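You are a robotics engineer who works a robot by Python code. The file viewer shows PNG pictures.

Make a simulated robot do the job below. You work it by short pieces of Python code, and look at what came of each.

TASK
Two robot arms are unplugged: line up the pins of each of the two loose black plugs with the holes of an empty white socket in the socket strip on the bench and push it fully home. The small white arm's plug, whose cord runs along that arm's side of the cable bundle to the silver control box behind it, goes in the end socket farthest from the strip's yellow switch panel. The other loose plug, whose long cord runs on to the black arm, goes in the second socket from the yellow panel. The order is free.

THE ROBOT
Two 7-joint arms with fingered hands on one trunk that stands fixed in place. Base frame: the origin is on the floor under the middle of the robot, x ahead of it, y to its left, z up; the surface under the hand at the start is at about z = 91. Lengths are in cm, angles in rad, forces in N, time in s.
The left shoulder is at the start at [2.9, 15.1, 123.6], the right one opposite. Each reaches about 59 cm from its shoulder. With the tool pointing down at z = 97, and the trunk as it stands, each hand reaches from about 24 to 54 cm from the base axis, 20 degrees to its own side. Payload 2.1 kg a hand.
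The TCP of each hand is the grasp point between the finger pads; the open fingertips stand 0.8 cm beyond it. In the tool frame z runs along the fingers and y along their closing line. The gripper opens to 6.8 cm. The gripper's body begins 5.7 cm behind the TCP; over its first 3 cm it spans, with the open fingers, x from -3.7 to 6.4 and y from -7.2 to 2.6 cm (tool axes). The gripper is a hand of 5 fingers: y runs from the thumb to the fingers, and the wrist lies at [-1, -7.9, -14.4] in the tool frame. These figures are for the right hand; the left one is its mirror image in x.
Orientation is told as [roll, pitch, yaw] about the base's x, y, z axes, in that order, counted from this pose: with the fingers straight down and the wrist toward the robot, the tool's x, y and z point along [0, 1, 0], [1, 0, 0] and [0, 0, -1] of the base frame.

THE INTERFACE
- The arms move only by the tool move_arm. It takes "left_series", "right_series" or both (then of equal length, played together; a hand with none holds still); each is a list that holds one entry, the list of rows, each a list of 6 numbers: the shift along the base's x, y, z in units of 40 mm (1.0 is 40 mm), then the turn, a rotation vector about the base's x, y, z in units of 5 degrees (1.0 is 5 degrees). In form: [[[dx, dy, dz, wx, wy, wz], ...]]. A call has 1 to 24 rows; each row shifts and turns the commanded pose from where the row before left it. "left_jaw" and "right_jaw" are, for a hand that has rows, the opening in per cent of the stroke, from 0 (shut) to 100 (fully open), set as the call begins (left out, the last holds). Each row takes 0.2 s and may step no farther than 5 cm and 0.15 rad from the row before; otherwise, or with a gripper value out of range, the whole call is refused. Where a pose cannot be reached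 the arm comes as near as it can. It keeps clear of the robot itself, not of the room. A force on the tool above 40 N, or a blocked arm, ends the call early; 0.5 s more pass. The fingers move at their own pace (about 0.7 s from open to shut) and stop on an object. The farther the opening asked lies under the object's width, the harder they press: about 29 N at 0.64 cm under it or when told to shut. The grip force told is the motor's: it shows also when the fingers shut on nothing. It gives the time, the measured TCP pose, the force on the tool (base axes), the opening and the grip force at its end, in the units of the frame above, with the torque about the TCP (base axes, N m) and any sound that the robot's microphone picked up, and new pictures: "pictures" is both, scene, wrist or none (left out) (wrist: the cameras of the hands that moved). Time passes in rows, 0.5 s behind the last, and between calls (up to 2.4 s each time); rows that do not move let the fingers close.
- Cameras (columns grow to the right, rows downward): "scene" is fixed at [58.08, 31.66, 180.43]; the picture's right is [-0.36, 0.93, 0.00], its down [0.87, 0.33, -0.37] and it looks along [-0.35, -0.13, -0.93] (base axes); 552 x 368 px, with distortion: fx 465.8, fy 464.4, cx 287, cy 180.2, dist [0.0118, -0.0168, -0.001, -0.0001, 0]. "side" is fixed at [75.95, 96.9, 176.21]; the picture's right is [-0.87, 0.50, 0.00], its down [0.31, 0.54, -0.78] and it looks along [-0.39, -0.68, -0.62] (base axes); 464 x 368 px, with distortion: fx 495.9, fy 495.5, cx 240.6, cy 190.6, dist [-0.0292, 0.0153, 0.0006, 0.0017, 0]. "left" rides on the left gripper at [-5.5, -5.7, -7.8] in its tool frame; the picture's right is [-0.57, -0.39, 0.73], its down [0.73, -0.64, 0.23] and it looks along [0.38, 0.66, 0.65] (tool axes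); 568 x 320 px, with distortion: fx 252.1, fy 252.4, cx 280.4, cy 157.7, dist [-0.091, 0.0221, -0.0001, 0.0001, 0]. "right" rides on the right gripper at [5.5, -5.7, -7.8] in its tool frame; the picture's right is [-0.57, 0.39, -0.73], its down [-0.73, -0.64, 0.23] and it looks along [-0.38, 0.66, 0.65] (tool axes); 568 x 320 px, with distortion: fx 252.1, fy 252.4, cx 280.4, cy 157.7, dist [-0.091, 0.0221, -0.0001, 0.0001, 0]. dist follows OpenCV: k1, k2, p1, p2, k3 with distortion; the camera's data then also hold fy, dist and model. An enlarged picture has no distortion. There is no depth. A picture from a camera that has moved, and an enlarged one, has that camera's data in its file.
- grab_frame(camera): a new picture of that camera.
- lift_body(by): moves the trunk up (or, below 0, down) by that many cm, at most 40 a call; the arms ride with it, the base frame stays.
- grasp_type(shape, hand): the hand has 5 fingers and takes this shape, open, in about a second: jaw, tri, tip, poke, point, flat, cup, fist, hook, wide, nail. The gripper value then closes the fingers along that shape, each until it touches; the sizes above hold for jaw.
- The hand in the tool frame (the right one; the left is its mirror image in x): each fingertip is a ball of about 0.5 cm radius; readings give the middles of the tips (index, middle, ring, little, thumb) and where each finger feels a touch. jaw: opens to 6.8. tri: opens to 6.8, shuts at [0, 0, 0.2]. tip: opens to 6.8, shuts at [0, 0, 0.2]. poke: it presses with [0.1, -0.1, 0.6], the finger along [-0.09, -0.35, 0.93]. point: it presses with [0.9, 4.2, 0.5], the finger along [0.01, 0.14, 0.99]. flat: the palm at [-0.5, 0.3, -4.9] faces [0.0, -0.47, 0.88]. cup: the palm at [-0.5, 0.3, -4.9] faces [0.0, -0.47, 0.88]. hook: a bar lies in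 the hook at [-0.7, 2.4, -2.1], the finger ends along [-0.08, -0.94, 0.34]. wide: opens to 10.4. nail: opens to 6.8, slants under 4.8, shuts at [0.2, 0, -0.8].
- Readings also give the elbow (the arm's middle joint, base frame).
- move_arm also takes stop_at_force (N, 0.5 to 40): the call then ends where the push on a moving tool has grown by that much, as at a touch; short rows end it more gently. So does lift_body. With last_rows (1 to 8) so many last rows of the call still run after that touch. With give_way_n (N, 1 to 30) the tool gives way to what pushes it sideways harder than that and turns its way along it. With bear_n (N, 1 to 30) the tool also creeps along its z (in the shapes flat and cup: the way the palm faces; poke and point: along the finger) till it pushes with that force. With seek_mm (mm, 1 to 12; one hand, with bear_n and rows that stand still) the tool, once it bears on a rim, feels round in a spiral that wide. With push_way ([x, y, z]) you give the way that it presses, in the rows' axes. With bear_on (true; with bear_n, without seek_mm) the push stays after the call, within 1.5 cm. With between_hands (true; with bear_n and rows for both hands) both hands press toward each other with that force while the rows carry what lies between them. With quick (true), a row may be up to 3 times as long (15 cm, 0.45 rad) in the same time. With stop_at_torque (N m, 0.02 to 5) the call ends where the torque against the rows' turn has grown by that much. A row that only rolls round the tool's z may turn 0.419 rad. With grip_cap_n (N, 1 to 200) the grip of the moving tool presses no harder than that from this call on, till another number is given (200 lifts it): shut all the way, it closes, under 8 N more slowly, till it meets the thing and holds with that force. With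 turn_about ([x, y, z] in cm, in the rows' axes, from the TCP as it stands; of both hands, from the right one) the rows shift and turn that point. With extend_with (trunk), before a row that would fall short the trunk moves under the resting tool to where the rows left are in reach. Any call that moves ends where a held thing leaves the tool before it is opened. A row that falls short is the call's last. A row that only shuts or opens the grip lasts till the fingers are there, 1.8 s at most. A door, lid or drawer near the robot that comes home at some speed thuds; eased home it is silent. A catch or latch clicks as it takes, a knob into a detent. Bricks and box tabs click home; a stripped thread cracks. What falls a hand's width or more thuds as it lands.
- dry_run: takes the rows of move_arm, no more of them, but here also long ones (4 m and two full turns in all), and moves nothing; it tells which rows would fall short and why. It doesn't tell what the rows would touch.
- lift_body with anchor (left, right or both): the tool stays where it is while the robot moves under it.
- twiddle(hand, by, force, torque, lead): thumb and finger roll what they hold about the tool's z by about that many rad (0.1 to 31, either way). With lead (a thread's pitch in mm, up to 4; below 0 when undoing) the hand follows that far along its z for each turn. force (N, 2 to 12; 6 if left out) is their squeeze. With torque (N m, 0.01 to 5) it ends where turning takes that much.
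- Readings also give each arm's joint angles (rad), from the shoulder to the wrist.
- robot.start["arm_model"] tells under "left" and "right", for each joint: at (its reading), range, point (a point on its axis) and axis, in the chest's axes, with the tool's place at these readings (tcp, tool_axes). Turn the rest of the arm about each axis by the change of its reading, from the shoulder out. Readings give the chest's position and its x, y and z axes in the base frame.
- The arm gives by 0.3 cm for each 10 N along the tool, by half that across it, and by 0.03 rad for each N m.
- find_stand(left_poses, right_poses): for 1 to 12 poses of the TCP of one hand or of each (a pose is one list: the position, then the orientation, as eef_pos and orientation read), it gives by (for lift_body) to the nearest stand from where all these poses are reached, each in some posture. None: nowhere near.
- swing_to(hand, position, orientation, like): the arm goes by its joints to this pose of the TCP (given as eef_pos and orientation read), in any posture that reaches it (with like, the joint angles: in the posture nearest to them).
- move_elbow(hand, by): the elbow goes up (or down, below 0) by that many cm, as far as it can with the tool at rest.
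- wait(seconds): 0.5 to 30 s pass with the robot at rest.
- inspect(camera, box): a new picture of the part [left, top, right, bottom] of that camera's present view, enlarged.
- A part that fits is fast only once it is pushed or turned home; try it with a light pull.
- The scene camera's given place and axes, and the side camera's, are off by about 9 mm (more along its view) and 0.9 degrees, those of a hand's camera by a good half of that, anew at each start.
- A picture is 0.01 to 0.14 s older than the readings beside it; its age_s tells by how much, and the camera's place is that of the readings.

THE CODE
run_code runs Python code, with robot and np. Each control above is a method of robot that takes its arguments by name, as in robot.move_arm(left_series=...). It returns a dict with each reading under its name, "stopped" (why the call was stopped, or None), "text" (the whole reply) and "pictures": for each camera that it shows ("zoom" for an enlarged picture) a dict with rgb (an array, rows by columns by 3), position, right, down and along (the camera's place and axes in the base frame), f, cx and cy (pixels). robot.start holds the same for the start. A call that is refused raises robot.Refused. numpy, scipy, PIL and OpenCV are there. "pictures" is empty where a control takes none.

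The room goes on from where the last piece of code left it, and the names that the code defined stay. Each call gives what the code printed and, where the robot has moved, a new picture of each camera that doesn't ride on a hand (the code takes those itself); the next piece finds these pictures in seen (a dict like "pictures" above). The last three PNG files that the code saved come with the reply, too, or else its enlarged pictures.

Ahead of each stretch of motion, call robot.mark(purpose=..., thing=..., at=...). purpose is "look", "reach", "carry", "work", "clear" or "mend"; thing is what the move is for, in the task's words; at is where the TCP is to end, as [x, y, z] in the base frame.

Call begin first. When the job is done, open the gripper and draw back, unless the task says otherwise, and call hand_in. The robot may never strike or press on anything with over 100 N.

Request:
begin()

```text
The code runs in /workdir/runs/start0.
t: 0.0
left_eef_pos: [26.4, 30.23, 121.71]
left_orientation: [-0.002, 0.002, 0.002]
left_wrist_force: [0.3, -1.1, 0.0]
left_ft_torque: [-0.01, 0.0, 0.0]
left_gripper_width: 6.77
left_grip_force: 0.2
left_shape: jaw
left_fingertips: [[-0.32, 3.9, 0.14], [0.7, 3.88, 0.32], [1.81, 3.89, -0.05], [2.93, 3.74, -1.19], [0.04, -3.91, 0.15]]
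left_joint angles: [0.023, 1.422, 0.796, 2.101, 1.531, -1.738, 0.428]
left_elbow: [4.53, 37.05, 122.17]
right_eef_pos: [43.11, 0.54, 120.75]
right_orientation: [-0.002, 0.002, 0.002]
right_wrist_force: [0.0, 0.6, 0.5]
right_ft_torque: [-0.01, 0.01, 0.0]
right_gripper_width: 6.79
right_grip_force: 0.1
right_shape: jaw
right_fingertips: [[0.39, 3.82, 0.27], [-0.71, 3.99, 0.32], [-1.85, 3.93, 0.02], [-2.81, 3.72, -1.21], [-0.03, -3.91, 0.05]]
right_joint angles: [1.84, 0.19, -1.37, 1.264, -1.997, 1.55, -2.108]
right_elbow: [24.42, -17.06, 128.91]
trunk travel left (down, up): [-47.5, 42.9]
chest position: [1.2, 0.14, 123.62]
chest axes: [[0.9991, 0.0003, -0.0427], [-0.0004, 1.0, -0.0019], [0.0427, 0.002, 0.9991]]
at 0 s; pictures: scene, side
```

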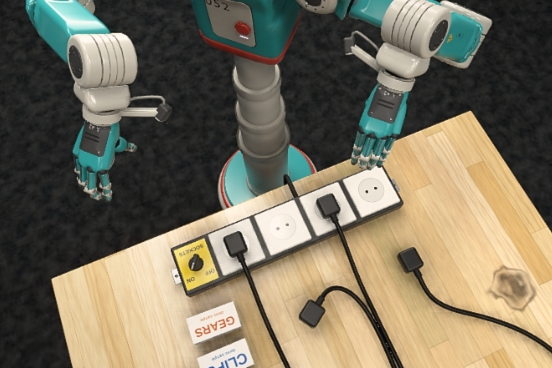

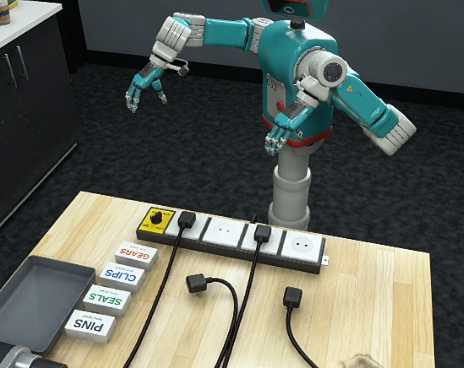

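```python
import numpy as np, cv2, json
from PIL import Image
print(robot.start.keys())
for k,v in robot.start['pictures'].items():
    print(k, {a:(b if a!='rgb' else b.shape) for a,b in v.items()})
print(robot.start['arm_model'])
def save(p,name):
    Image.fromarray(p['rgb']).save(name)
z=robot.inspect(camera='scene',box=[160,150,440,340])
print(z['text'])
p=z['pictures']['zoom']; print({a:(b if a!='rgb' else b.shape) for a,b in p.items()})
save(p,'a.png')
z=robot.inspect(camera='side',box=[120,180,360,368])
save(z['pictures']['zoom'],'b.png')
```

```text
dict_keys(['stopped', 'text', 't', 'left_eef_pos', 'left_orientation', 'left_wrist_force', 'left_ft_torque', 'left_gripper_width', 'left_grip_force', 'left_shape', 'left_fingertips', 'left_joint angles', 'left_elbow', 'right_eef_pos', 'right_orientation', 'right_wrist_force', 'right_ft_torque', 'right_gripper_width', 'right_grip_force', 'right_shape', 'right_fingertips', 'right_joint angles', 'right_elbow', 'trunk travel left (down, up)', 'chest position', 'chest axes', 'pictures', 'arm_model'])
scene {'position': array([ 58.08,  31.66, 180.43]), 'right': array([-0.3579,  0.9337,  0.    ]), 'down': array([ 0.8671,  0.3324, -0.371 ]), 'along': array([-0.3464, -0.1328, -0.9286]), 'f': 465.8, 'cx': 287.0, 'cy': 180.2, 'fy': 464.4, 'dist': array([ 0.0118, -0.0168, -0.001 , -0.0001,  0.    ]), 'model': 'radial', 'age_s': 0.037, 'rgb': (368, 552, 3)}
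right {'position': array([ 37.56,   6.03, 128.48]), 'right': array([ 0.3898, -0.5648,  0.7273]), 'down': array([-0.6397, -0.7343, -0.2273]), 'along': array([ 0.6624, -0.3766, -0.6476]), 'f': 252.1, 'cx': 280.4, 'cy': 157.7, 'fy': 252.4, 'dist': array([-0.091 ,  0.0221, -0.0001,  0.0001,  0.    ]), 'model': 'radial', 'age_s': 0.032, 'rgb': (320, 568, 3)}
left {'position': array([ 20.57,  24.68, 129.43]), 'right': array([-0.3864, -0.5669, -0.7275]), 'down': array([-0.6416,  0.7319, -0.2296]), 'along': array([ 0.6626,  0.3781, -0.6465]), 'f': 252.1, 'cx': 280.4, 'cy': 157.7, 'fy': 252.4, 'dist': array([-0.091 ,  0.0221, -0.0001,  0.0001,  0.    ]), 'model': 'radial', 'age_s': 0.028, 'rgb': (320, 568, 3)}
side {'position': array([ 75.95,  96.9 , 176.21]), 'right': array([-0.8657,  0.5006,  0.    ]), 'down': array([ 0.312 ,  0.5395, -0.7821]), 'along': array([-0.3915, -0.677 , -0.6232]), 'f': 495.9, 'cx': 240.6, 'cy': 190.6, 'fy': 495.5, 'dist': array([-0.0292,  0.0153,  0.0006,  0.0017,  0.    ]), 'model': 'radial', 'age_s': 0.032, 'rgb': (368, 464, 3)}
{'left': {'at': [0.02251, 1.42227, 0.79587, 2.1012, 1.53135, -1.73835, 0.42726], 'range': [[-1.15192, 2.96706], [-0.40143, 2.56563], [-2.56563, 2.56563], [0.03491, 2.51327], [-2.86234, 2.86234], [-2.00713, 2.00713], [-3.00197, 3.00197]], 'point': [[1.55, 8.93, 0.03], [1.55, 14.85, 0.04], [1.57, 21.33, -0.92], [3.36, 36.72, -1.31], [8.01, 36.37, 3.81], [16.04, 30.74, 13.4], [19.55, 30.76, 9.16]], 'axis': [[0.0001, -1.0, -0.0019], [0.9997, 0.0, 0.0262], [-0.0038, -0.9893, 0.146], [0.7323, -0.1022, -0.6732], [-0.5855, 0.4104, -0.6991], [-0.3186, -0.9095, -0.267], [-0.6374, -0.0029, 0.7705]], 'slides': [False, False, False, False, False, False, False], 'tcp': [24.61, 29.8, -0.62], 'tool_axes': [[-0.0007, 1.0, 0.0033], [0.999, 0.0005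, 0.0453], [0.0453, 0.0033, -0.999]]}, 'right': {'at': [1.83905, 0.19076, -1.36973, 1.26292, -1.99596, 1.55055, -2.10766], 'range': [[-1.15192, 2.96706], [-0.40143, 2.56563], [-2.56563, 2.56563], [0.03491, 2.51327], [-2.86234, 2.86234], [-2.00713, 2.00713], [-3.00197, 3.00197]], 'point': [[1.55, -9.41, -0.01], [1.55, -15.32, -0.02], [7.75, -16.57, 1.71], [22.52, -17.04, 6.35], [27.33, -12.7, 8.82], [32.9, -0.92, 13.1], [36.4, -0.91, 8.86]], 'axis': [[0.0001, -1.0, -0.0019], [0.2685, 0.0019, -0.9633], [0.9458, -0.1901, 0.2633], [-0.2996, -0.198, 0.9333], [0.406, 0.8588, 0.3125], [-0.6629, 0.5122, -0.5461], [0.6371, 0.0029, -0.7708]], 'slides': [False, False, False, False, False, False, False], 'tcp': [41.46, 0.11, -0.91], 'tool_axes': [[-0.0012, 1.0, 0.0027], [0.999, 0.0011, 0.045], [0.045, 0.0028, -0.999]]}}
1.95 times; it has an f, cx and cy of its own
{'position': array([ 58.08,  31.66, 180.43]), 'right': array([-0.3579,  0.9337,  0.    ]), 'down': array([ 0.8671,  0.3324, -0.371 ]), 'along': array([-0.3464, -0.1328, -0.9286]), 'f': 910.1, 'cx': 250.5, 'cy': 59.0, 'age_s': 0.037, 'rgb': (372, 552, 3)}
at 0 s; pictures: a.png, b.png
```

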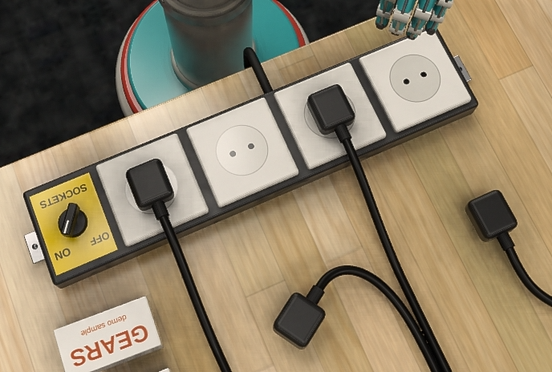

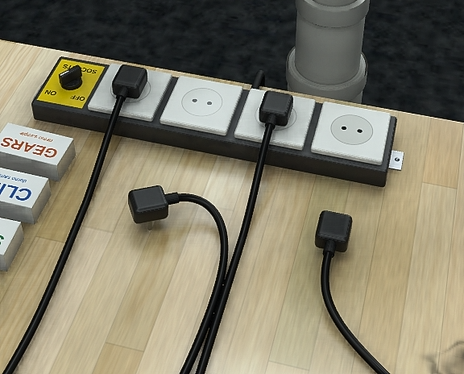

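```python
def zoom(cam,box,name=None,scale=1):
    z=robot.inspect(camera=cam,box=box); p=z['pictures']['zoom']
    if name:
        im=Image.fromarray(p['rgb'])
        if scale!=1: im=im.resize((int(im.width*scale),int(im.height*scale)),Image.LANCZOS)
        im.save(name)
    return p
def grab(cam,name=None,scale=1):
    z=robot.grab_frame(camera=cam); p=z['pictures'][cam]
    if name:
        im=Image.fromarray(p['rgb'])
        if scale!=1: im=im.resize((int(im.width*scale),int(im.height*scale)),Image.LANCZOS)
        im.save(name)
    return p
pl=grab('left','a.png',2); pr=grab('right','b.png',2)
ps=zoom('side',[165,260,245,320]); ps2=zoom('side',[255,270,335,330])
Image.fromarray(np.hstack([ps['rgb'],ps2['rgb']])).save('c.png')
```

```text
at 0 s; pictures: a.png, b.png, c.png
```

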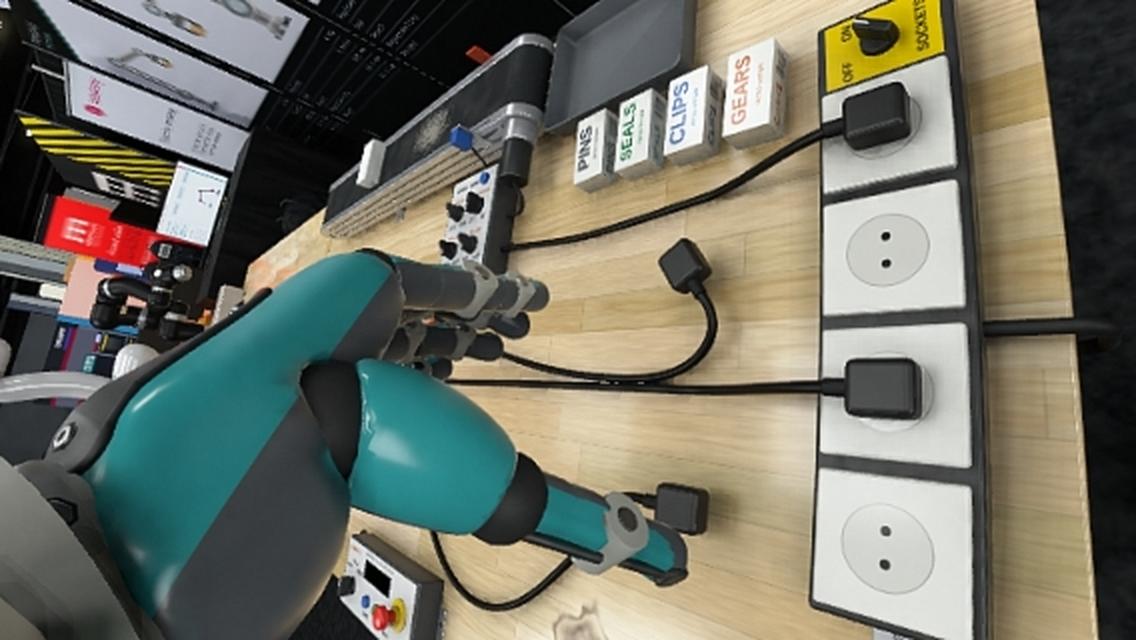

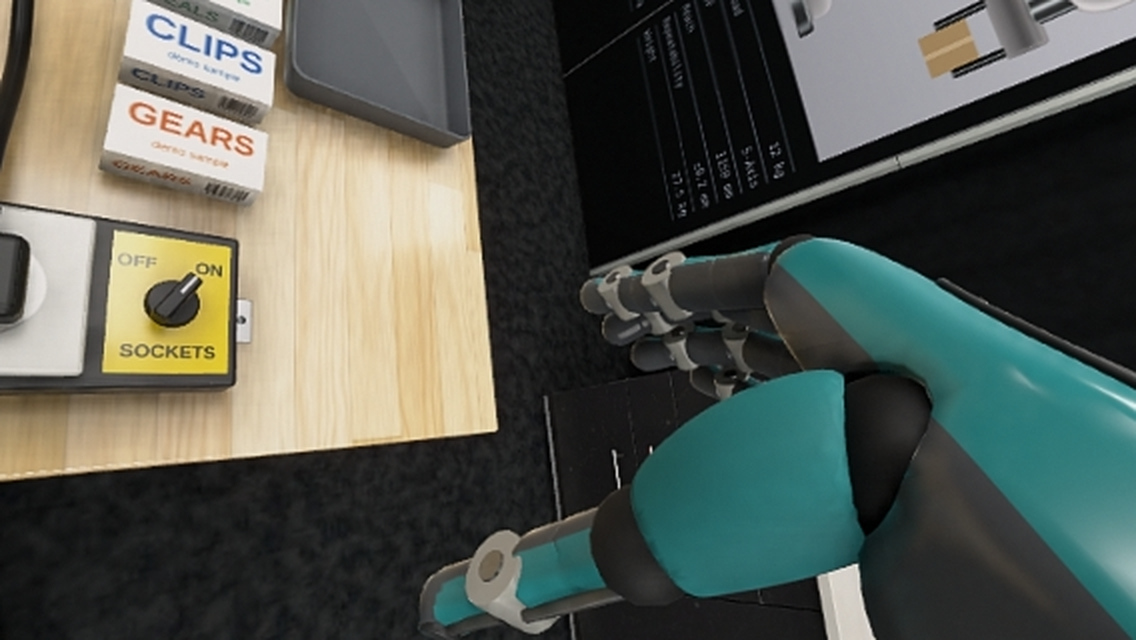

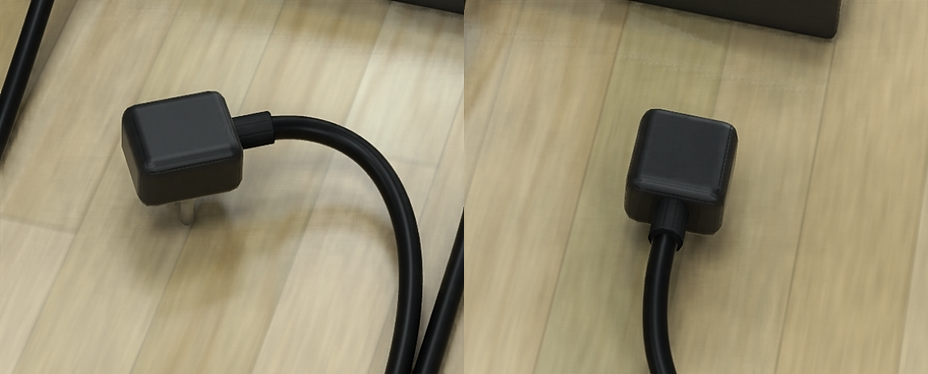

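```python
p=zoom('left',[0,80,160,240],'a.png',2)
p=zoom('left',[140,200,380,320],'b.png',2)
p=zoom('left',[190,100,400,230],'c.png',2)
```

```text
at 0 s; pictures: a.png, b.png, c.png
```

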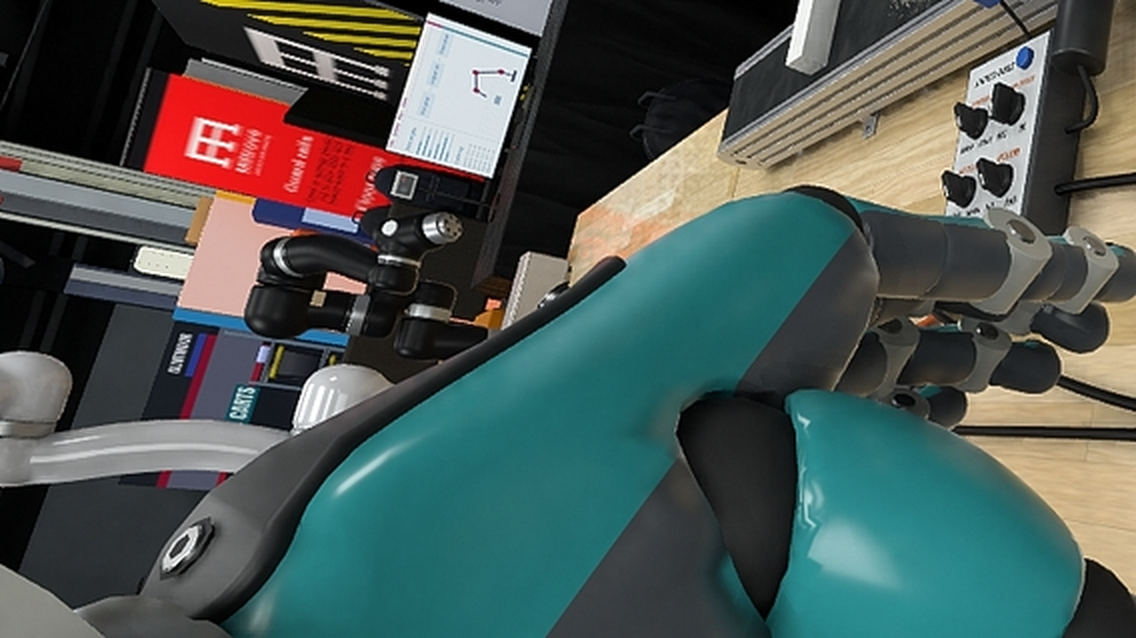

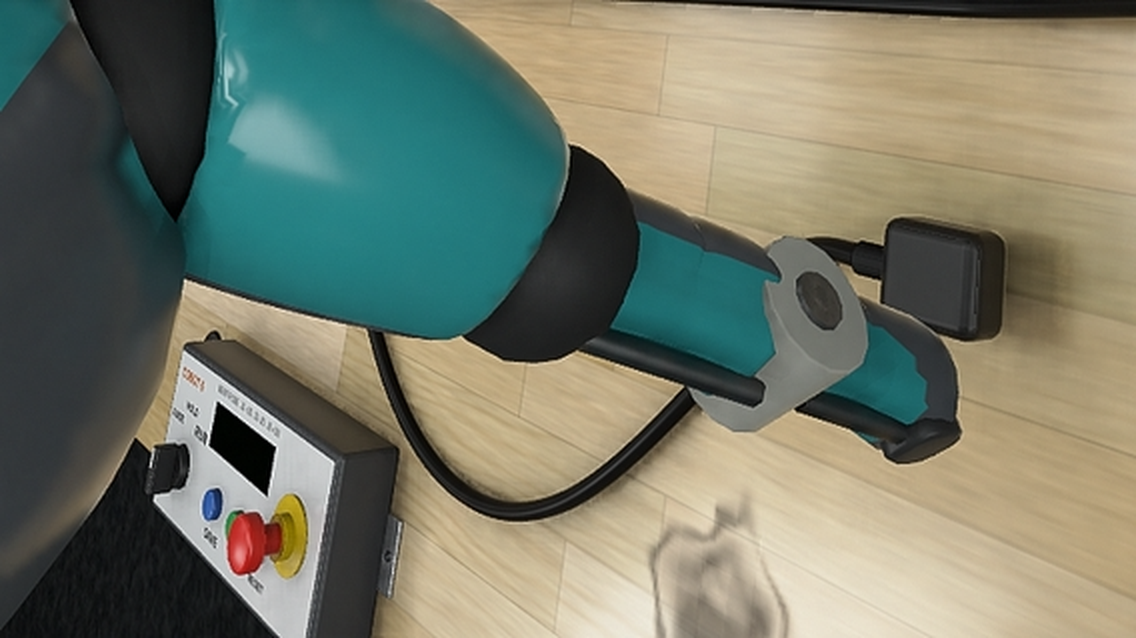

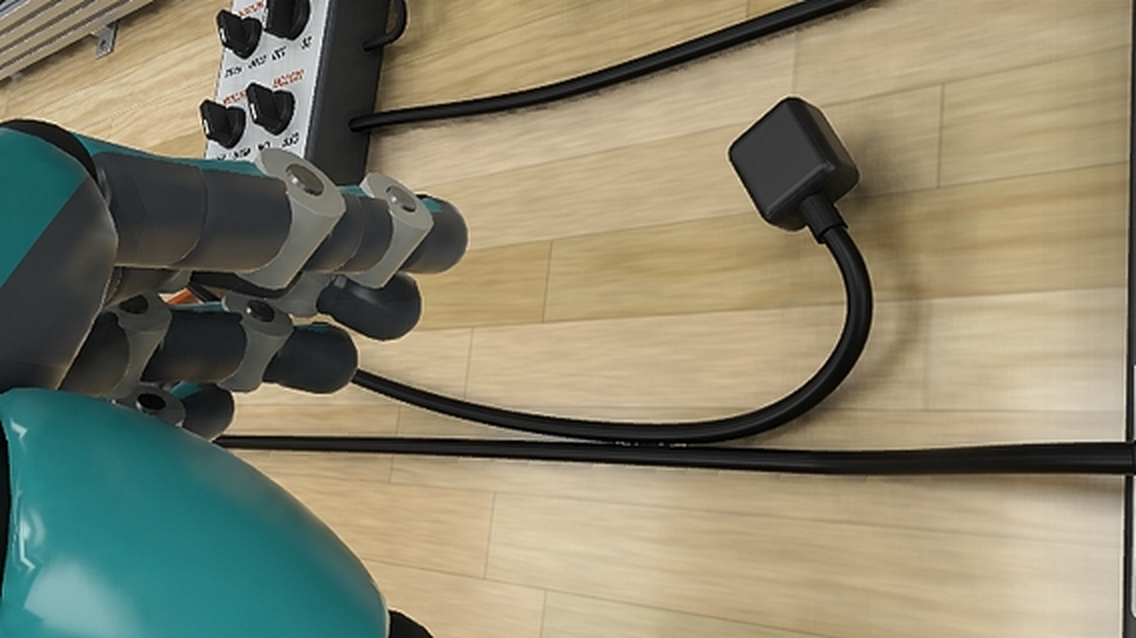

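```python
p=zoom('scene',[280,230,552,368],'a.png',2)
p=zoom('side',[180,270,464,368],'b.png',2)
```

```text
at 0 s; pictures: a.png, b.png
```

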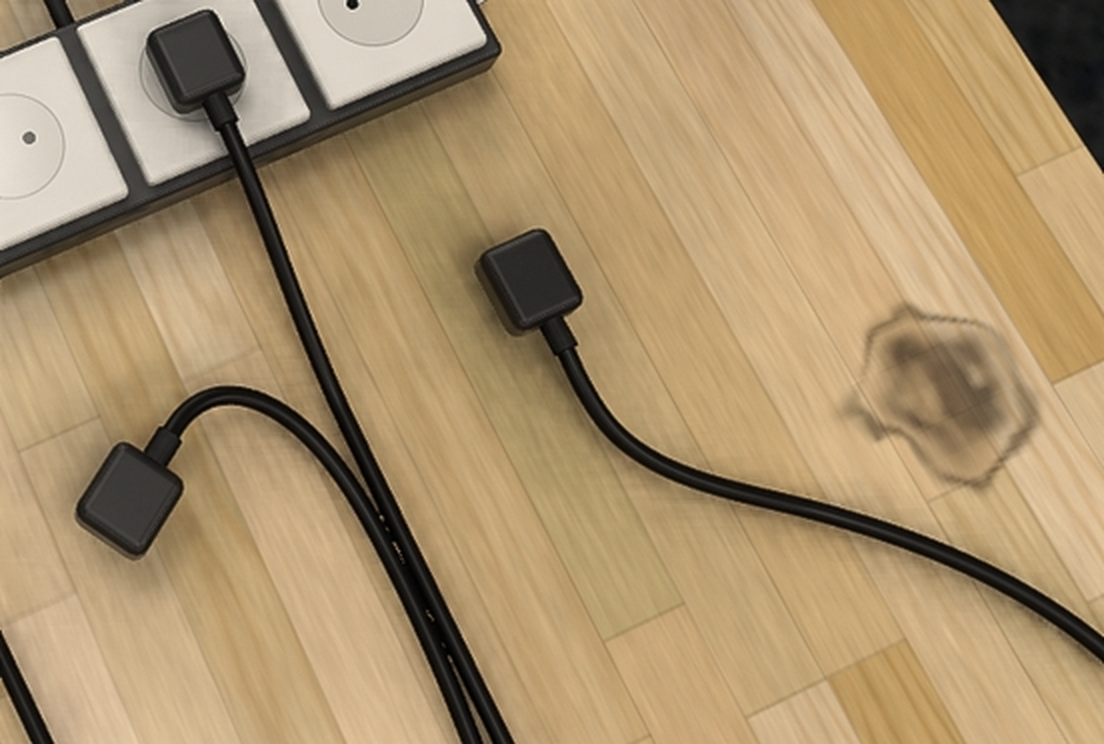

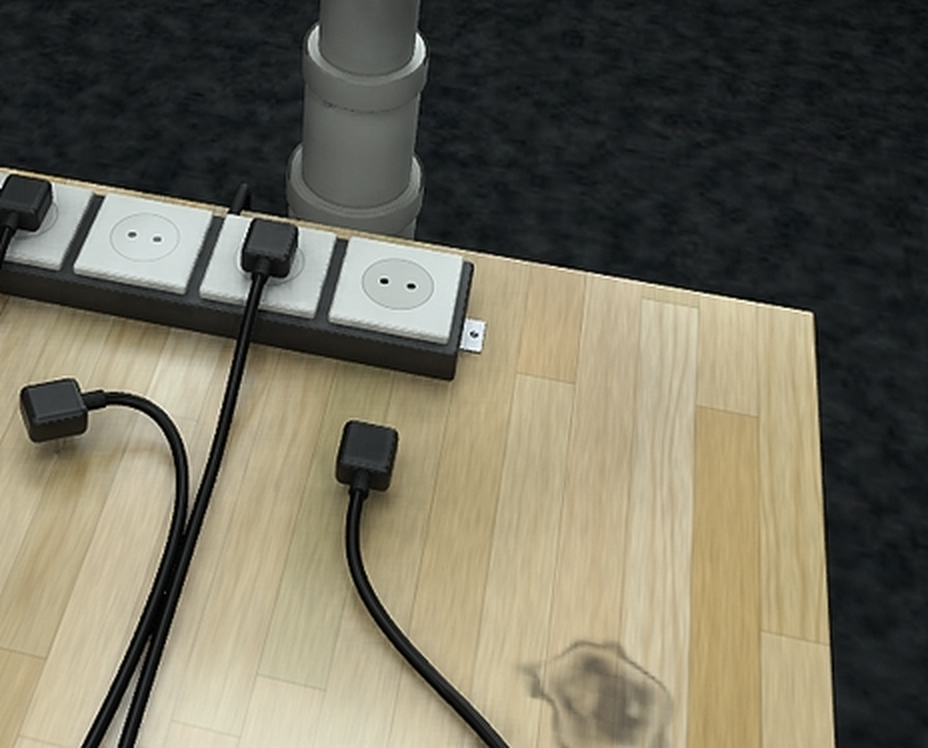

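```python
def ray(p,u,v):
    if 'dist' in p and p.get('dist') is not None:
        K=np.array([[p['f'],0,p['cx']],[0,p.get('fy',p['f']),p['cy']],[0,0,1.]])
        x,y=cv2.undistortPoints(np.array([[[u,v]]],float),K,np.array(p['dist'],float))[0,0]
    else:
        x,y=(u-p['cx'])/p['f'],(v-p['cy'])/p.get('fy',p['f'])
    d=x*np.array(p['right'])+y*np.array(p['down'])+np.array(p['along'])
    return np.array(p['position'],float),d/np.linalg.norm(d)
def atz(p,u,v,z):
    o,d=ray(p,u,v); return o+d*(z-o[2])/d[2]
def tri(rs):
    A=np.zeros((3,3));b=np.zeros(3)
    for o,d in rs:
        M=np.eye(3)-np.outer(d,d);A+=M;b+=M@o
    X=np.linalg.solve(A,b)
    return X,[np.linalg.norm(np.cross(X-o,d)) for o,d in rs]
def proj(p,X):
    X=np.atleast_2d(X)-np.array(p['position'])
    c=np.stack([X@np.array(p['right']),X@np.array(p['down']),X@np.array(p['along'])],1)
    x=c[:,0]/c[:,2];y=c[:,1]/c[:,2]
    if p.get('dist') is not None:
        k1,k2,p1,p2,k3=p['dist'];r2=x*x+y*y;s=1+k1*r2+k2*r2*r2+k3*r2**3
        x,y=x*s+2*p1*x*y+p2*(r2+2*x*x),y*s+p1*(r2+2*y*y)+2*p2*x*y
    return np.stack([p['cx']+p['f']*x,p['cy']+p.get('fy',p['f'])*y],1)
np.set_printoptions(precision=2,suppress=True,linewidth=160)
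Z={}
Z['sc2']=zoom('scene',[240,195,332,257]); Z['sc4']=zoom('scene',[325,157,417,219])
Z['sd2']=zoom('side',[185,200,263,262]); Z['sd4']=zoom('side',[262,215,340,277])
Z['l2']=zoom('left',[385,90,505,158]); Z['l4']=zoom('left',[385,240,505,308])
for k in Z: print(k,{a:(b if a!='rgb' else b.shape) for a,b in Z[k].items()})
Image.fromarray(np.hstack([Z['sc2']['rgb'],Z['sc4']['rgb']])).save('a.png')
Image.fromarray(np.hstack([Z['sd2']['rgb'],Z['sd4']['rgb']])).save('b.png')
Image.fromarray(np.hstack([Z['l2']['rgb'],Z['l4']['rgb']])).save('c.png')
```

```text
sc2 {'position': array([ 58.08,  31.66, 180.43]), 'right': array([-0.36,  0.93,  0.  ]), 'down': array([ 0.87,  0.33, -0.37]), 'along': array([-0.35, -0.13, -0.93]), 'f': 2791.5, 'cx': 281.9, 'cy': -89.3, 'age_s': 0.037, 'rgb': (372, 552, 3)}
sc4 {'position': array([ 58.08,  31.66, 180.43]), 'right': array([-0.36,  0.93,  0.  ]), 'down': array([ 0.87,  0.33, -0.37]), 'along': array([-0.35, -0.13, -0.93]), 'f': 2787.8, 'cx': -226.5, 'cy': 139.0, 'age_s': 0.037, 'rgb': (372, 552, 3)}
sd2 {'position': array([ 75.95,  96.9 , 176.21]), 'right': array([-0.87,  0.5 ,  0.  ]), 'down': array([ 0.31,  0.54, -0.78]), 'along': array([-0.39, -0.68, -0.62]), 'f': 2946.2, 'cx': 330.9, 'cy': -53.7, 'age_s': 0.032, 'rgb': (374, 464, 3)}
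sd4 {'position': array([ 75.95,  96.9 , 176.21]), 'right': array([-0.87,  0.5 ,  0.  ]), 'down': array([ 0.31,  0.54, -0.78]), 'along': array([-0.39, -0.68, -0.62]), 'f': 2946.2, 'cx': -127.1, 'cy': -142.9, 'age_s': 0.032, 'rgb': (374, 464, 3)}
l2 {'position': array([ 20.57,  24.68, 129.43]), 'right': array([-0.39, -0.57, -0.73]), 'down': array([-0.64,  0.73, -0.23]), 'along': array([ 0.66,  0.38, -0.65]), 'f': 1061.7, 'cx': -447.6, 'cy': 311.5, 'age_s': 0.028, 'rgb': (319, 568, 3)}
l4 {'position': array([ 20.57,  24.68, 129.43]), 'right': array([-0.39, -0.57, -0.73]), 'down': array([-0.64,  0.73, -0.23]), 'along': array([ 0.66,  0.38, -0.65]), 'f': 1011.9, 'cx': -422.8, 'cy': -338.3, 'age_s': 0.028, 'rgb': (319, 568, 3)}
at 0 s; pictures: a.png, b.png, c.png
```

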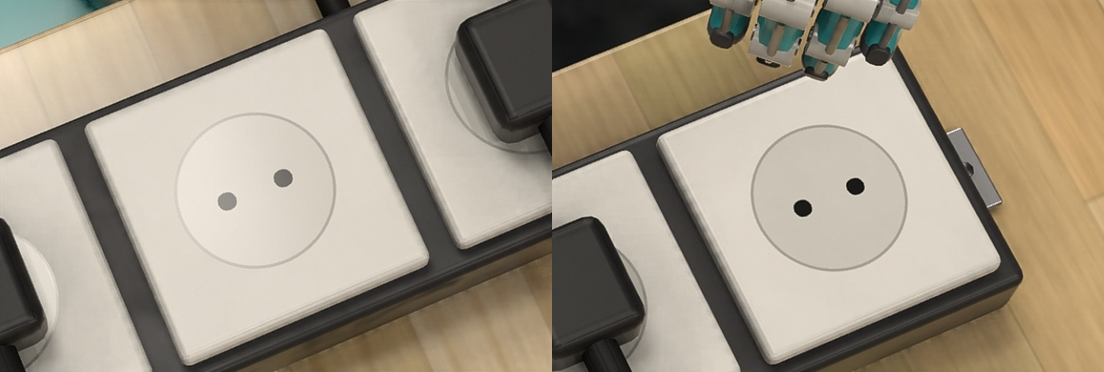

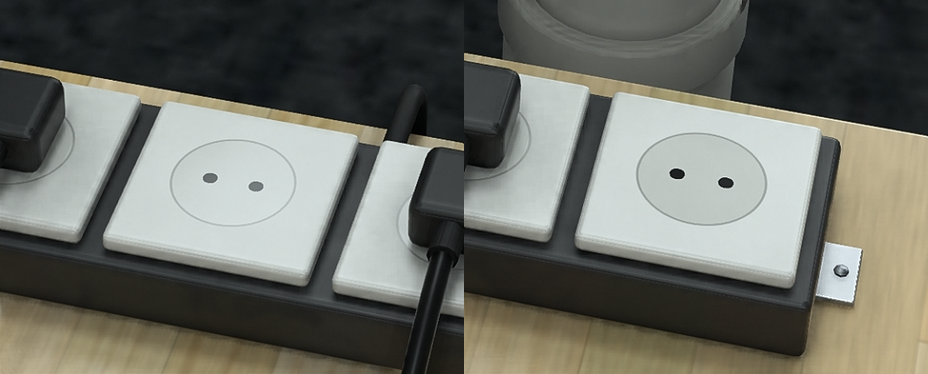

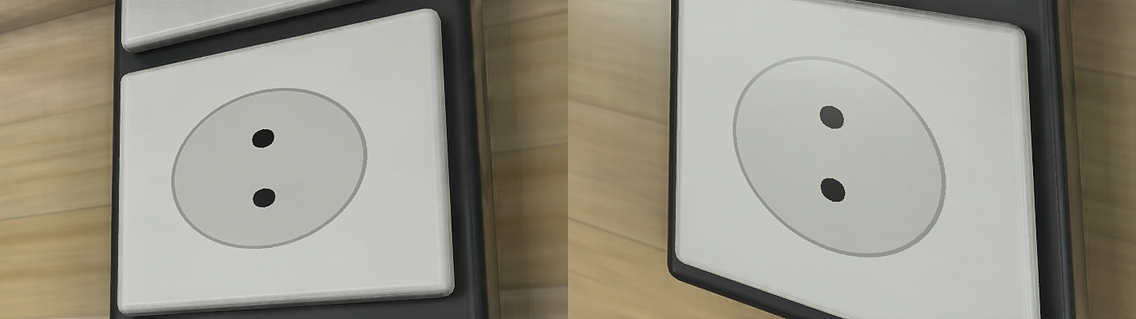

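```python
def blob(p,u,v,r=16):
    g=p['rgb'].astype(float).mean(2); u=int(u);v=int(v)
    w=g[v-r:v+r+1,u-r:u+r+1]
    hi=np.median(np.r_[w[0],w[-1],w[:,0],w[:,-1]]); lo=np.percentile(w,3)
    m=np.clip((hi-w)/(hi-lo),0,1); m[m<0.25]=0
    yy,xx=np.mgrid[-r:r+1,-r:r+1]
    return u+(m*xx).sum()/m.sum(), v+(m*yy).sum()/m.sum()
H={'sc2':[(227,201),(283,178)],'sc4':[(803-552,208),(855-552,186)],'sd2':[(210,178),(256,186)],'sd4':[(677-464,174),(726-464,183)],'l2':[(263,138),(264,197)],'l4':[(832-568,117),(833-568,190)]}
HB={k:[blob(Z[k],*q) for q in H[k]] for k in H}
for s in '24':
    for i in range(2):
        rs=[ray(Z[c+s],*HB[c+s][i]) for c in ['sc','sd','l']]
        print(s,i,tri(rs),'\n    sc+sd',tri(rs[:2]),' sc+l',tri([rs[0],rs[2]]),' sd+l',tri(rs[1:]))
Z['scA']=zoom('scene',[270,280,362,342]); Z['scB']=zoom('scene',[365,232,457,294])
Z['sdA']=zoom('side',[165,260,243,322]); Z['sdB']=zoom('side',[255,270,333,332])
Z['lA']=zoom('left',[300,108,394,161]); Z['lB']=zoom('left',[295,228,389,281])
Image.fromarray(np.hstack([Z['scA']['rgb'],Z['scB']['rgb']])).save('a.png')
Image.fromarray(np.hstack([Z['sdA']['rgb'],Z['sdB']['rgb']])).save('b.png')
Image.fromarray(np.hstack([Z['lA']['rgb'],Z['lB']['rgb']])).save('c.png')
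```

```text
2 0 (array([36.59, 20.96, 96.08]), [np.float64(0.5818991053408924), np.float64(0.8951191292833519), np.float64(0.4780646347503017)]) 
    sc+sd (array([37.24, 21.52, 97.43]), [np.float64(0.5465703066674594), np.float64(0.5465703066674693)])  sc+l (array([36.24, 21.2 , 95.67]), [np.float64(0.2380528188493823), np.float64(0.23805281884938342)])  sd+l (array([36.71, 20.51, 95.73]), [np.float64(0.6178890003216059), np.float64(0.6178890003216032)])
2 1 (array([35.27, 22.29, 96.12]), [np.float64(0.6158843629521612), np.float64(0.8699800562187628), np.float64(0.46301146511495006)]) 
    sc+sd (array([35.94, 22.87, 97.47]), [np.float64(0.5431837282042066), np.float64(0.5431837282042089)])  sc+l (array([34.92, 22.52, 95.7 ]), [np.float64(0.2858829798916362), np.float64(0.2858829798916354)])  sd+l (array([35.38, 21.82, 95.76]), [np.float64(0.5834861335820098), np.float64(0.5834861335820101)])
4 0 (array([23.76, 33.87, 96.3 ]), [np.float64(0.9837309605751058), np.float64(0.6052677252442248), np.float64(0.5976150159300836)]) 
    sc+sd (array([24.58, 34.62, 97.78]), [np.float64(0.5174390582123894), np.float64(0.5174390582124105)])  sc+l (array([23.37, 34.21, 95.33]), [np.float64(0.7074600642419294), np.float64(0.707460064241934)])  sd+l (array([23.76, 33.26, 95.9 ]), [np.float64(0.2173998429205589), np.float64(0.21739984292055925)])
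4 1 (array([22.45, 35.18, 96.29]), [np.float64(1.0300982243394734), np.float64(0.5782915337723898), np.float64(0.6383246035378507)]) 
    sc+sd (array([23.3 , 35.95, 97.82]), [np.float64(0.5172137267727772), np.float64(0.5172137267727753)])  sc+l (array([22.03, 35.57, 95.18]), [np.float64(0.7492076227192449), np.float64(0.7492076227192368)])  sd+l (array([22.45, 34.56, 95.89]), [np.float64(0.17234968235821901), np.float64(0.1723496823582221)])
at 0 s; pictures: a.png, b.png, c.png
```

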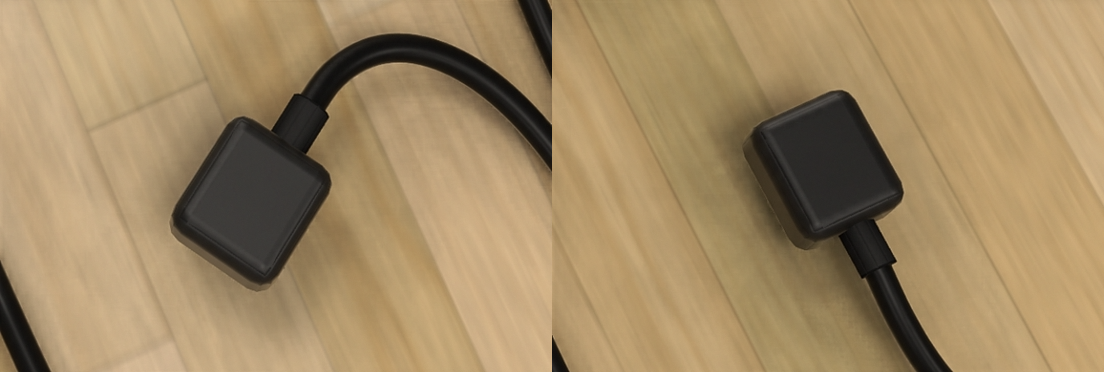

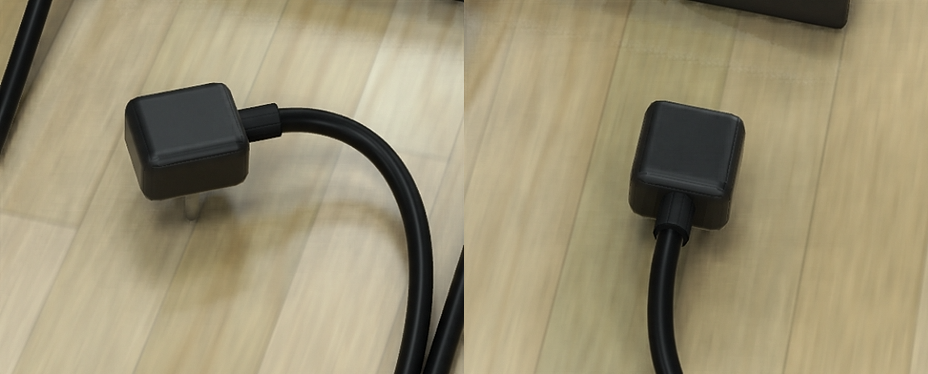

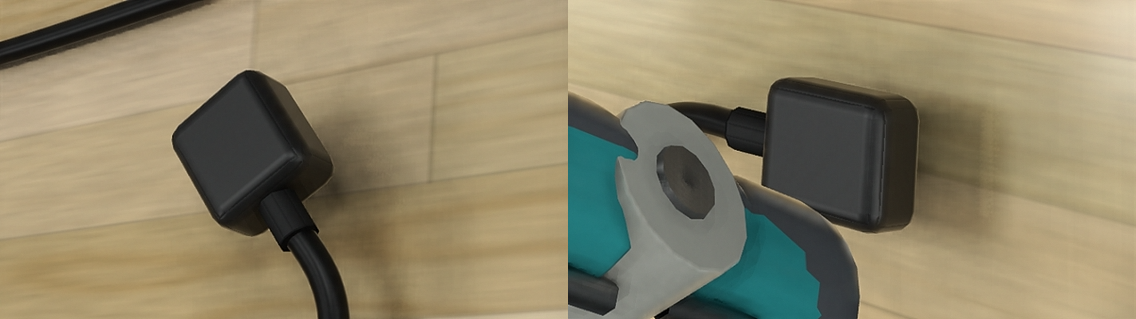

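```python
# top-face centres (rough)
cA={'scA':(253,198),'sdA':(187,122),'lA':(236,143)}
cB={'scB':(828-552,157),'sdB':(690-464,145),'lB':(822-568,155)}
for c in (cA,cB):
    print(tri([ray(Z[k],*c[k]) for k in c]))
# headings from scene top-face edges
def hd(p,a,b,z):
    A=atz(p,*a,z);B=atz(p,*b,z);d=B-A
    return np.degrees(np.arctan2(d[1],d[0])),np.linalg.norm(d)
print('A',hd(Z['scA'],(175,212),(230,122),95.3),hd(Z['scA'],(275,278),(330,190),95.3),hd(Z['scA'],(246,117),(328,170),95.3))
print('B',hd(Z['scB'],(851-552,94),(902-552,186),95.3),hd(Z['scB'],(755-552,135),(806-552,226),95.3),hd(Z['scB'],(760-552,123),(838-552,90),95.3))
print('pin tip A',atz(Z['sdA'],192,219,91))
for u,v in [(312,315),(322,297),(335,288),(355,295),(375,320),(395,367)]: print(atz(robot.start['pictures']['scene'],u,v,92.5))
import inspect as _i
print([m for m in dir(robot) if not m.startswith('_')])
```

```text
(array([48.45, 31.98, 95.59]), [np.float64(0.7205423637020896), np.float64(0.8254926282164475), np.float64(0.5556041231141735)])
(array([32.94, 45.24, 95.75]), [np.float64(1.0594258548120252), np.float64(0.6628131728090805), np.float64(0.6654991239430066)])
A (np.float64(168.2288017424743), np.float64(3.076698956670157)) (np.float64(166.9036091423867), np.float64(3.00238786971111)) (np.float64(78.3949708598077), np.float64(2.847461040192934))
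B (np.float64(44.86054590497756), np.float64(3.1438842637435798)) (np.float64(45.897151404354084), np.float64(3.101432734341421)) (np.float64(133.41644821361876), np.float64(2.725202464208418))
pin tip A [49.13 31.63 91.  ]
[48.41 32.83 92.5 ]
[44.73 33.46 92.5 ]
[42.31 35.18 92.5 ]
[42.2  39.04 92.5 ]
[45.15 43.79 92.5 ]
[51.5  49.38 92.5 ]
['Refused', 'start']
at 0 s; pictures: none, as the robot has not moved
```

```python
from scipy.spatial.transform import Rotation as Rot
R0=np.array([[0,1,0],[1,0,0],[0,0,-1.]]).T
def Rof(o): return Rot.from_euler('xyz',o).as_matrix()@R0
def oof(R): return Rot.from_matrix(R@R0.T).as_euler('xyz')
def Rg(yaw,tilt=0,lean=0):
    # yaw about z; tilt about tool y; lean about tool x
    return Rot.from_euler('z',yaw,degrees=True).as_matrix()@R0@Rot.from_euler('y',tilt,degrees=True).as_matrix()@Rot.from_euler('x',lean,degrees=True).as_matrix()
def pose(P,R): return [float(x) for x in list(P)+list(oof(R))]
def fs(ps,hand='left'):
    r=robot.find_stand(**{hand+'_poses':ps}); return r['text']
PA=np.array([48.45,32,94.5]);PB=np.array([32.9,45.2,94.6]);S2=np.array([35.9,21.6,97.4]);S4=np.array([23.1,34.5,97.5])
for nm,P,y in [('A78',PA,78),('A-102',PA,-102),('B-45',PB,-45),('B135',PB,135),('S2-45',S2,-45),('S2 135',S2,135),('S4',S4,-45)]:
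    for t in [0,-20,-35,20]:
        R=Rg(y,t); w=P+R@np.array([1,-7.9,-14.4])
        print(nm,t,w,fs([pose(P,R)]))
```

```text
A78 0 [ 45.83  24.48 108.9 ] by: None
A78 -20 [ 41.07  25.49 107.69] by: -20.0
A78 -35 [ 37.93  26.16 105.72] by: -20.0
A78 20 [ 50.71  23.44 108.37] by: None
A-102 0 [ 51.07  39.52 108.9 ] by: None
A-102 -20 [ 55.83  38.51 107.69] by: None
A-102 -35 [ 58.97  37.84 105.72] by: None
A-102 20 [ 46.19  40.56 108.37] by: None
B-45 0 [ 28.02  51.49 109.  ] by: None
B-45 -20 [ 31.46  54.93 107.79] by: None
B-45 -35 [ 33.73  57.21 105.82] by: None
B-45 20 [ 24.5   47.97 108.47] by: -20.0
B135 0 [ 37.78  38.91 109.  ] by: None
B135 -20 [ 34.34  35.47 107.79] by: -20.0
B135 -35 [ 32.07  33.19 105.82] by: -20.0
B135 20 [ 41.3   42.43 108.47] by: None
S2-45 0 [ 31.02  27.89 111.8 ] by: 0.0
S2-45 -20 [ 34.46  31.33 110.59] by: -10.0
S2-45 -35 [ 36.73  33.61 108.62] by: -20.0
S2-45 20 [ 27.5   24.37 111.27] by: 0.0
S2 135 0 [ 40.78  15.31 111.8 ] by: -10.0
S2 135 -20 [ 37.34  11.87 110.59] by: -10.0
S2 135 -35 [ 35.07   9.59 108.62] by: -10.0
S2 135 20 [ 44.3   18.83 111.27] by: None
S4 0 [ 18.22  40.79 111.9 ] by: 0.0
S4 -20 [ 21.66  44.23 110.69] by: -10.0
S4 -35 [ 23.93  46.51 108.72] by: -20.0
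S4 20 [ 14.7   37.27 111.37] by: 0.0
at 0 s; pictures: scene, side
```

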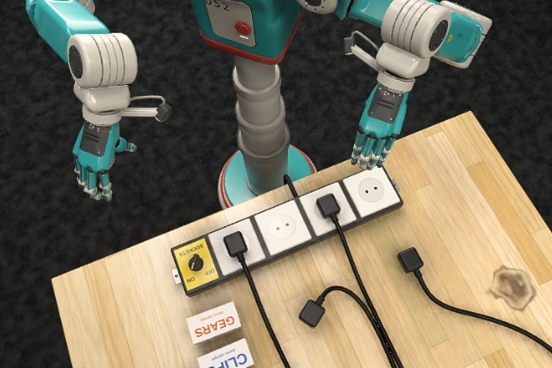

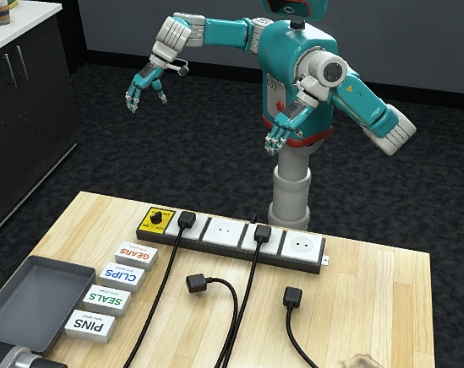

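```python
from scipy.optimize import least_squares
AM=robot.start['arm_model']['left']
q0=np.array(AM['at']);PT=np.array(AM['point']);AX=np.array(AM['axis']);AX/=np.linalg.norm(AX,axis=1)[:,None];RG=np.array(AM['range'])
T0=np.array(AM['tcp']);TA=np.array(AM['tool_axes']).T
def fk(q,cp,ca):
    R=np.eye(3);t=np.zeros(3);pts=[]
    for i in range(7):
        pts.append(R@PT[i]+t)
        Ri=Rot.from_rotvec(AX[i]*(q[i]-q0[i])).as_matrix()
        t=t+R@(PT[i]-Ri@PT[i]);R=R@Ri
    C=np.array(ca).T
    return cp+C@(R@T0+t),C@R@TA,np.array([cp+C@p for p in pts])
cp0=np.array(robot.start['chest position']);ca0=np.array(robot.start['chest axes'])
P,R,pts=fk(q0,cp0,ca0);print(P,R,pts)
def ik(P,R,dz,qi,w=0.02,qref=None):
    cp=cp0+[0,0,dz]
    if qref is None:qref=qi
    def f(q):
        p,r,_=fk(q,cp,ca0)
        return np.r_[p-P,20*Rot.from_matrix(r@R.T).as_rotvec(),w*(q-qref)]
    s=least_squares(f,np.clip(qi,RG[:,0]+.03,RG[:,1]-.03),bounds=(RG[:,0]+.02,RG[:,1]-.02))
    return s.x,np.linalg.norm(s.fun[:6])
# max shoulder-wrist distance
for e in [0.035,0.3,0.5,0.7,0.9]:
    q=q0.copy();q[3]=e;_,_,pts=fk(q,cp0,ca0);print(e,np.linalg.norm(pts[5]-pts[1]))
sh=fk(q0,cp0,ca0)[2][1]
for nm,P,y,ts in [('A',PA,78,[-10,-15,-20,-25,-30,-35]),('B',PB,-45,[5,10,15,20,25,30])]:
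    for t in ts:
        w=P+Rg(y,t)@np.array([1,-7.9,-14.4])
        print(nm,t,[round(np.linalg.norm(w-sh-[0,0,dz]),1) for dz in (-8,-12,-16,-20)])
```

```text
[ 25.75  29.95 121.89] [[-0.  1.  0.]
 [ 1.  0.  0.]
 [ 0.  0. -1.]] [[  2.75   9.07 123.57]
 [  2.74  14.99 123.57]
 [  2.72  21.47 122.59]
 [  4.49  36.86 122.1 ]
 [  9.35  36.52 127.02]
 [ 17.79  30.91 136.26]
 [ 21.11  30.92 131.88]]
0.035 42.0835554075497
0.3 42.28806645226609
0.5 41.95202152296679
0.7 41.19747768584918
0.9 40.03200010339746
A -10 [np.float64(42.5), np.float64(42.0), np.float64(41.9), np.float64(42.2)]
A -15 [np.float64(41.5), np.float64(40.9), np.float64(40.8), np.float64(41.0)]
A -20 [np.float64(40.5), np.float64(39.9), np.float64(39.7), np.float64(40.0)]
A -25 [np.float64(39.6), np.float64(39.0), np.float64(38.7), np.float64(38.9)]
A -30 [np.float64(38.9), np.float64(38.1), np.float64(37.8), np.float64(37.9)]
A -35 [np.float64(38.2), np.float64(37.4), np.float64(37.0), np.float64(37.0)]
B 5 [np.float64(43.7), np.float64(43.2), np.float64(43.2), np.float64(43.5)]
B 10 [np.float64(42.4), np.float64(42.0), np.float64(42.0), np.float64(42.3)]
B 15 [np.float64(41.3), np.float64(40.8), np.float64(40.7), np.float64(41.0)]
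B 20 [np.float64(40.1), np.float64(39.6), np.float64(39.5), np.float64(39.8)]
B 25 [np.float64(39.1), np.float64(38.5), np.float64(38.3), np.float64(38.6)]
B 30 [np.float64(38.1), np.float64(37.4), np.float64(37.2), np.float64(37.4)]
at 0 s; pictures: none, as the robot has not moved
```

```python
from scipy.spatial.transform import Slerp
def sim(path,dz,q,n=8,verbose=True):
    for (Pa,Ra,na),(Pb,Rb,nb) in zip(path[:-1],path[1:]):
        sl=Slerp([0,1],Rot.from_matrix([Ra,Rb]));em=0
        for s in np.linspace(0,1,n+1)[1:]:
            q,e=ik(Pa+(Pb-Pa)*s,sl(s).as_matrix(),dz,q,w=0.3);q,e=ik(Pa+(Pb-Pa)*s,sl(s).as_matrix(),dz,q,w=0.02);em=max(em,e)
        if verbose:print(nb,q,'err %.2f'%em,'margin %.2f'%np.min(np.minimum(q-RG[:,0],RG[:,1]-q)),'elbow',fk(q,cp0+[0,0,dz],ca0)[2][3])
    return q
up=np.array([0,0,1.])
for dz in (-10,-14):
  for tA in (-25,):
    print('dz',dz,'tA',tA)
    q=sim([(np.array([26.4,30.2,121.7]),R0,'s'),(np.array([42,31,117.]),Rg(45,-15),'look')],0,q0.copy())
    q=sim([(np.array([42,31,117.+dz]),Rg(45,-15),''),(PA+5*up,Rg(78,tA),'preA'),(PA,Rg(78,tA),'A'),(PA+6*up,Rg(78,tA),'upA'),((PA+S2)/2+5*up,Rg(16,tA),'mid'),(S2+3*up,Rg(-45,tA),'preS2'),(S2,Rg(-45,tA),'S2'),(S2+6*up,Rg(-45,tA),'upS2'),(PB+6*up,Rg(-45,22),'preB'),(PB,Rg(-45,22),'B'),(PB+6*up,Rg(-45,22),'upB'),(S4+3*up,Rg(-45,22),'preS4'),(S4,Rg(-45,22),'S4')],dz,q)
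```

```text
dz -10 tA -25
look [-0.69  2.16  0.65  1.51  1.46 -0.97  1.37] err 0.00 margin 0.41 elbow [ 13.15  32.33 132.2 ]
preA [-1.13  2.54  0.58  1.07  1.43 -0.87  2.12] err 0.00 margin 0.02 elbow [ 20.83  26.29 118.92]
A [-1.13  2.55  0.39  1.21  1.32 -0.69  2.39] err 1.88 margin 0.02 elbow [ 20.8   26.46 118.65]
upA [-1.1   2.54  0.56  1.07  1.46 -0.87  2.1 ] err 1.53 margin 0.02 elbow [ 20.69  26.19 119.54]
mid [-0.93  2.03  0.72  1.51  1.82 -0.54  0.69] err 0.00 margin 0.22 elbow [ 13.03  33.84 118.3 ]
preS2 [-1.13  2.12  0.9   1.28  2.65 -1.11 -0.78] err 0.00 margin 0.02 elbow [ 15.35  32.64 117.18]
S2 [-1.13  2.18  0.71  1.26  2.83 -1.01 -0.94] err 0.00 margin 0.02 elbow [ 16.21  31.99 117.17]
upS2 [-0.93  2.18  0.69  1.27  2.79 -1.14 -0.8 ] err 0.00 margin 0.07 elbow [ 15.26  31.99 119.72]
preB [-0.7   1.71  0.6   1.03  2.32 -1.02 -1.57] err 0.00 margin 0.45 elbow [  7.22  36.44 115.37]
B [-1.04  1.75  0.61  0.99  2.66 -0.83 -1.82] err 0.00 margin 0.11 elbow [  8.41  36.22 114.25]
upB [-0.71  1.7   0.61  1.03  2.32 -1.02 -1.57] err 0.00 margin 0.45 elbow [  7.21  36.44 115.34]
preS4 [-0.74  0.97  1.19  2.13  1.58 -1.34 -0.89] err 0.00 margin 0.38 elbow [ -3.84  34.36 105.5 ]
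S4 [-0.75  0.92  1.08  2.12  1.52 -1.25 -0.95] err 0.00 margin 0.39 elbow [ -4.6   33.68 104.61]
dz -14 tA -25
look [-0.69  2.16  0.65  1.51  1.46 -0.97  1.37] err 0.00 margin 0.41 elbow [ 13.15  32.33 132.2 ]
preA [-1.06  2.5   0.68  1.06  1.43 -0.98  2.01] err 0.00 margin 0.06 elbow [ 20.09  26.74 116.22]
A [-1.13  2.55  0.53  1.09  1.43 -0.82  2.17] err 0.23 margin 0.02 elbow [ 20.9   26.2  114.86]
upA [-1.01  2.54  0.59  1.05  1.52 -0.96  1.98] err 0.00 margin 0.03 elbow [ 20.06  26.23 117.14]
mid [-0.85  2.02  0.79  1.49  1.85 -0.69  0.68] err 0.00 margin 0.30 elbow [ 12.54  33.83 115.26]
preS2 [-1.13  2.09  1.1   1.26  2.51 -1.24 -0.62] err 0.00 margin 0.02 elbow [ 14.93  32.87 113.48]
S2 [-1.13  2.1   0.95  1.28  2.61 -1.14 -0.73] err 0.00 margin 0.02 elbow [ 15.18  32.75 113.23]
upS2 [-0.98  2.14  0.97  1.22  2.6  -1.29 -0.62] err 0.00 margin 0.18 elbow [ 14.92  32.33 115.44]
preB [-0.81  1.7   0.95  1.    2.14 -1.19 -1.46] err 0.00 margin 0.34 elbow [  7.44  36.36 111.73]
B [-1.    1.68  0.87  1.03  2.32 -0.98 -1.6 ] err 0.00 margin 0.15 elbow [  7.27  36.49 110.34]
upB [-0.81  1.7   0.95  1.    2.14 -1.19 -1.46] err 0.00 margin 0.34 elbow [  7.44  36.36 111.73]
preS4 [-0.73  1.07  1.33  2.1   1.67 -1.44 -0.82] err 0.00 margin 0.41 elbow [ -2.64  35.32 103.17]
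S4 [-0.76  1.    1.23  2.13  1.61 -1.35 -0.87] err 0.00 margin 0.39 elbow [ -3.67  34.65 102.09]
at 0 s; pictures: none, as the robot has not moved
```

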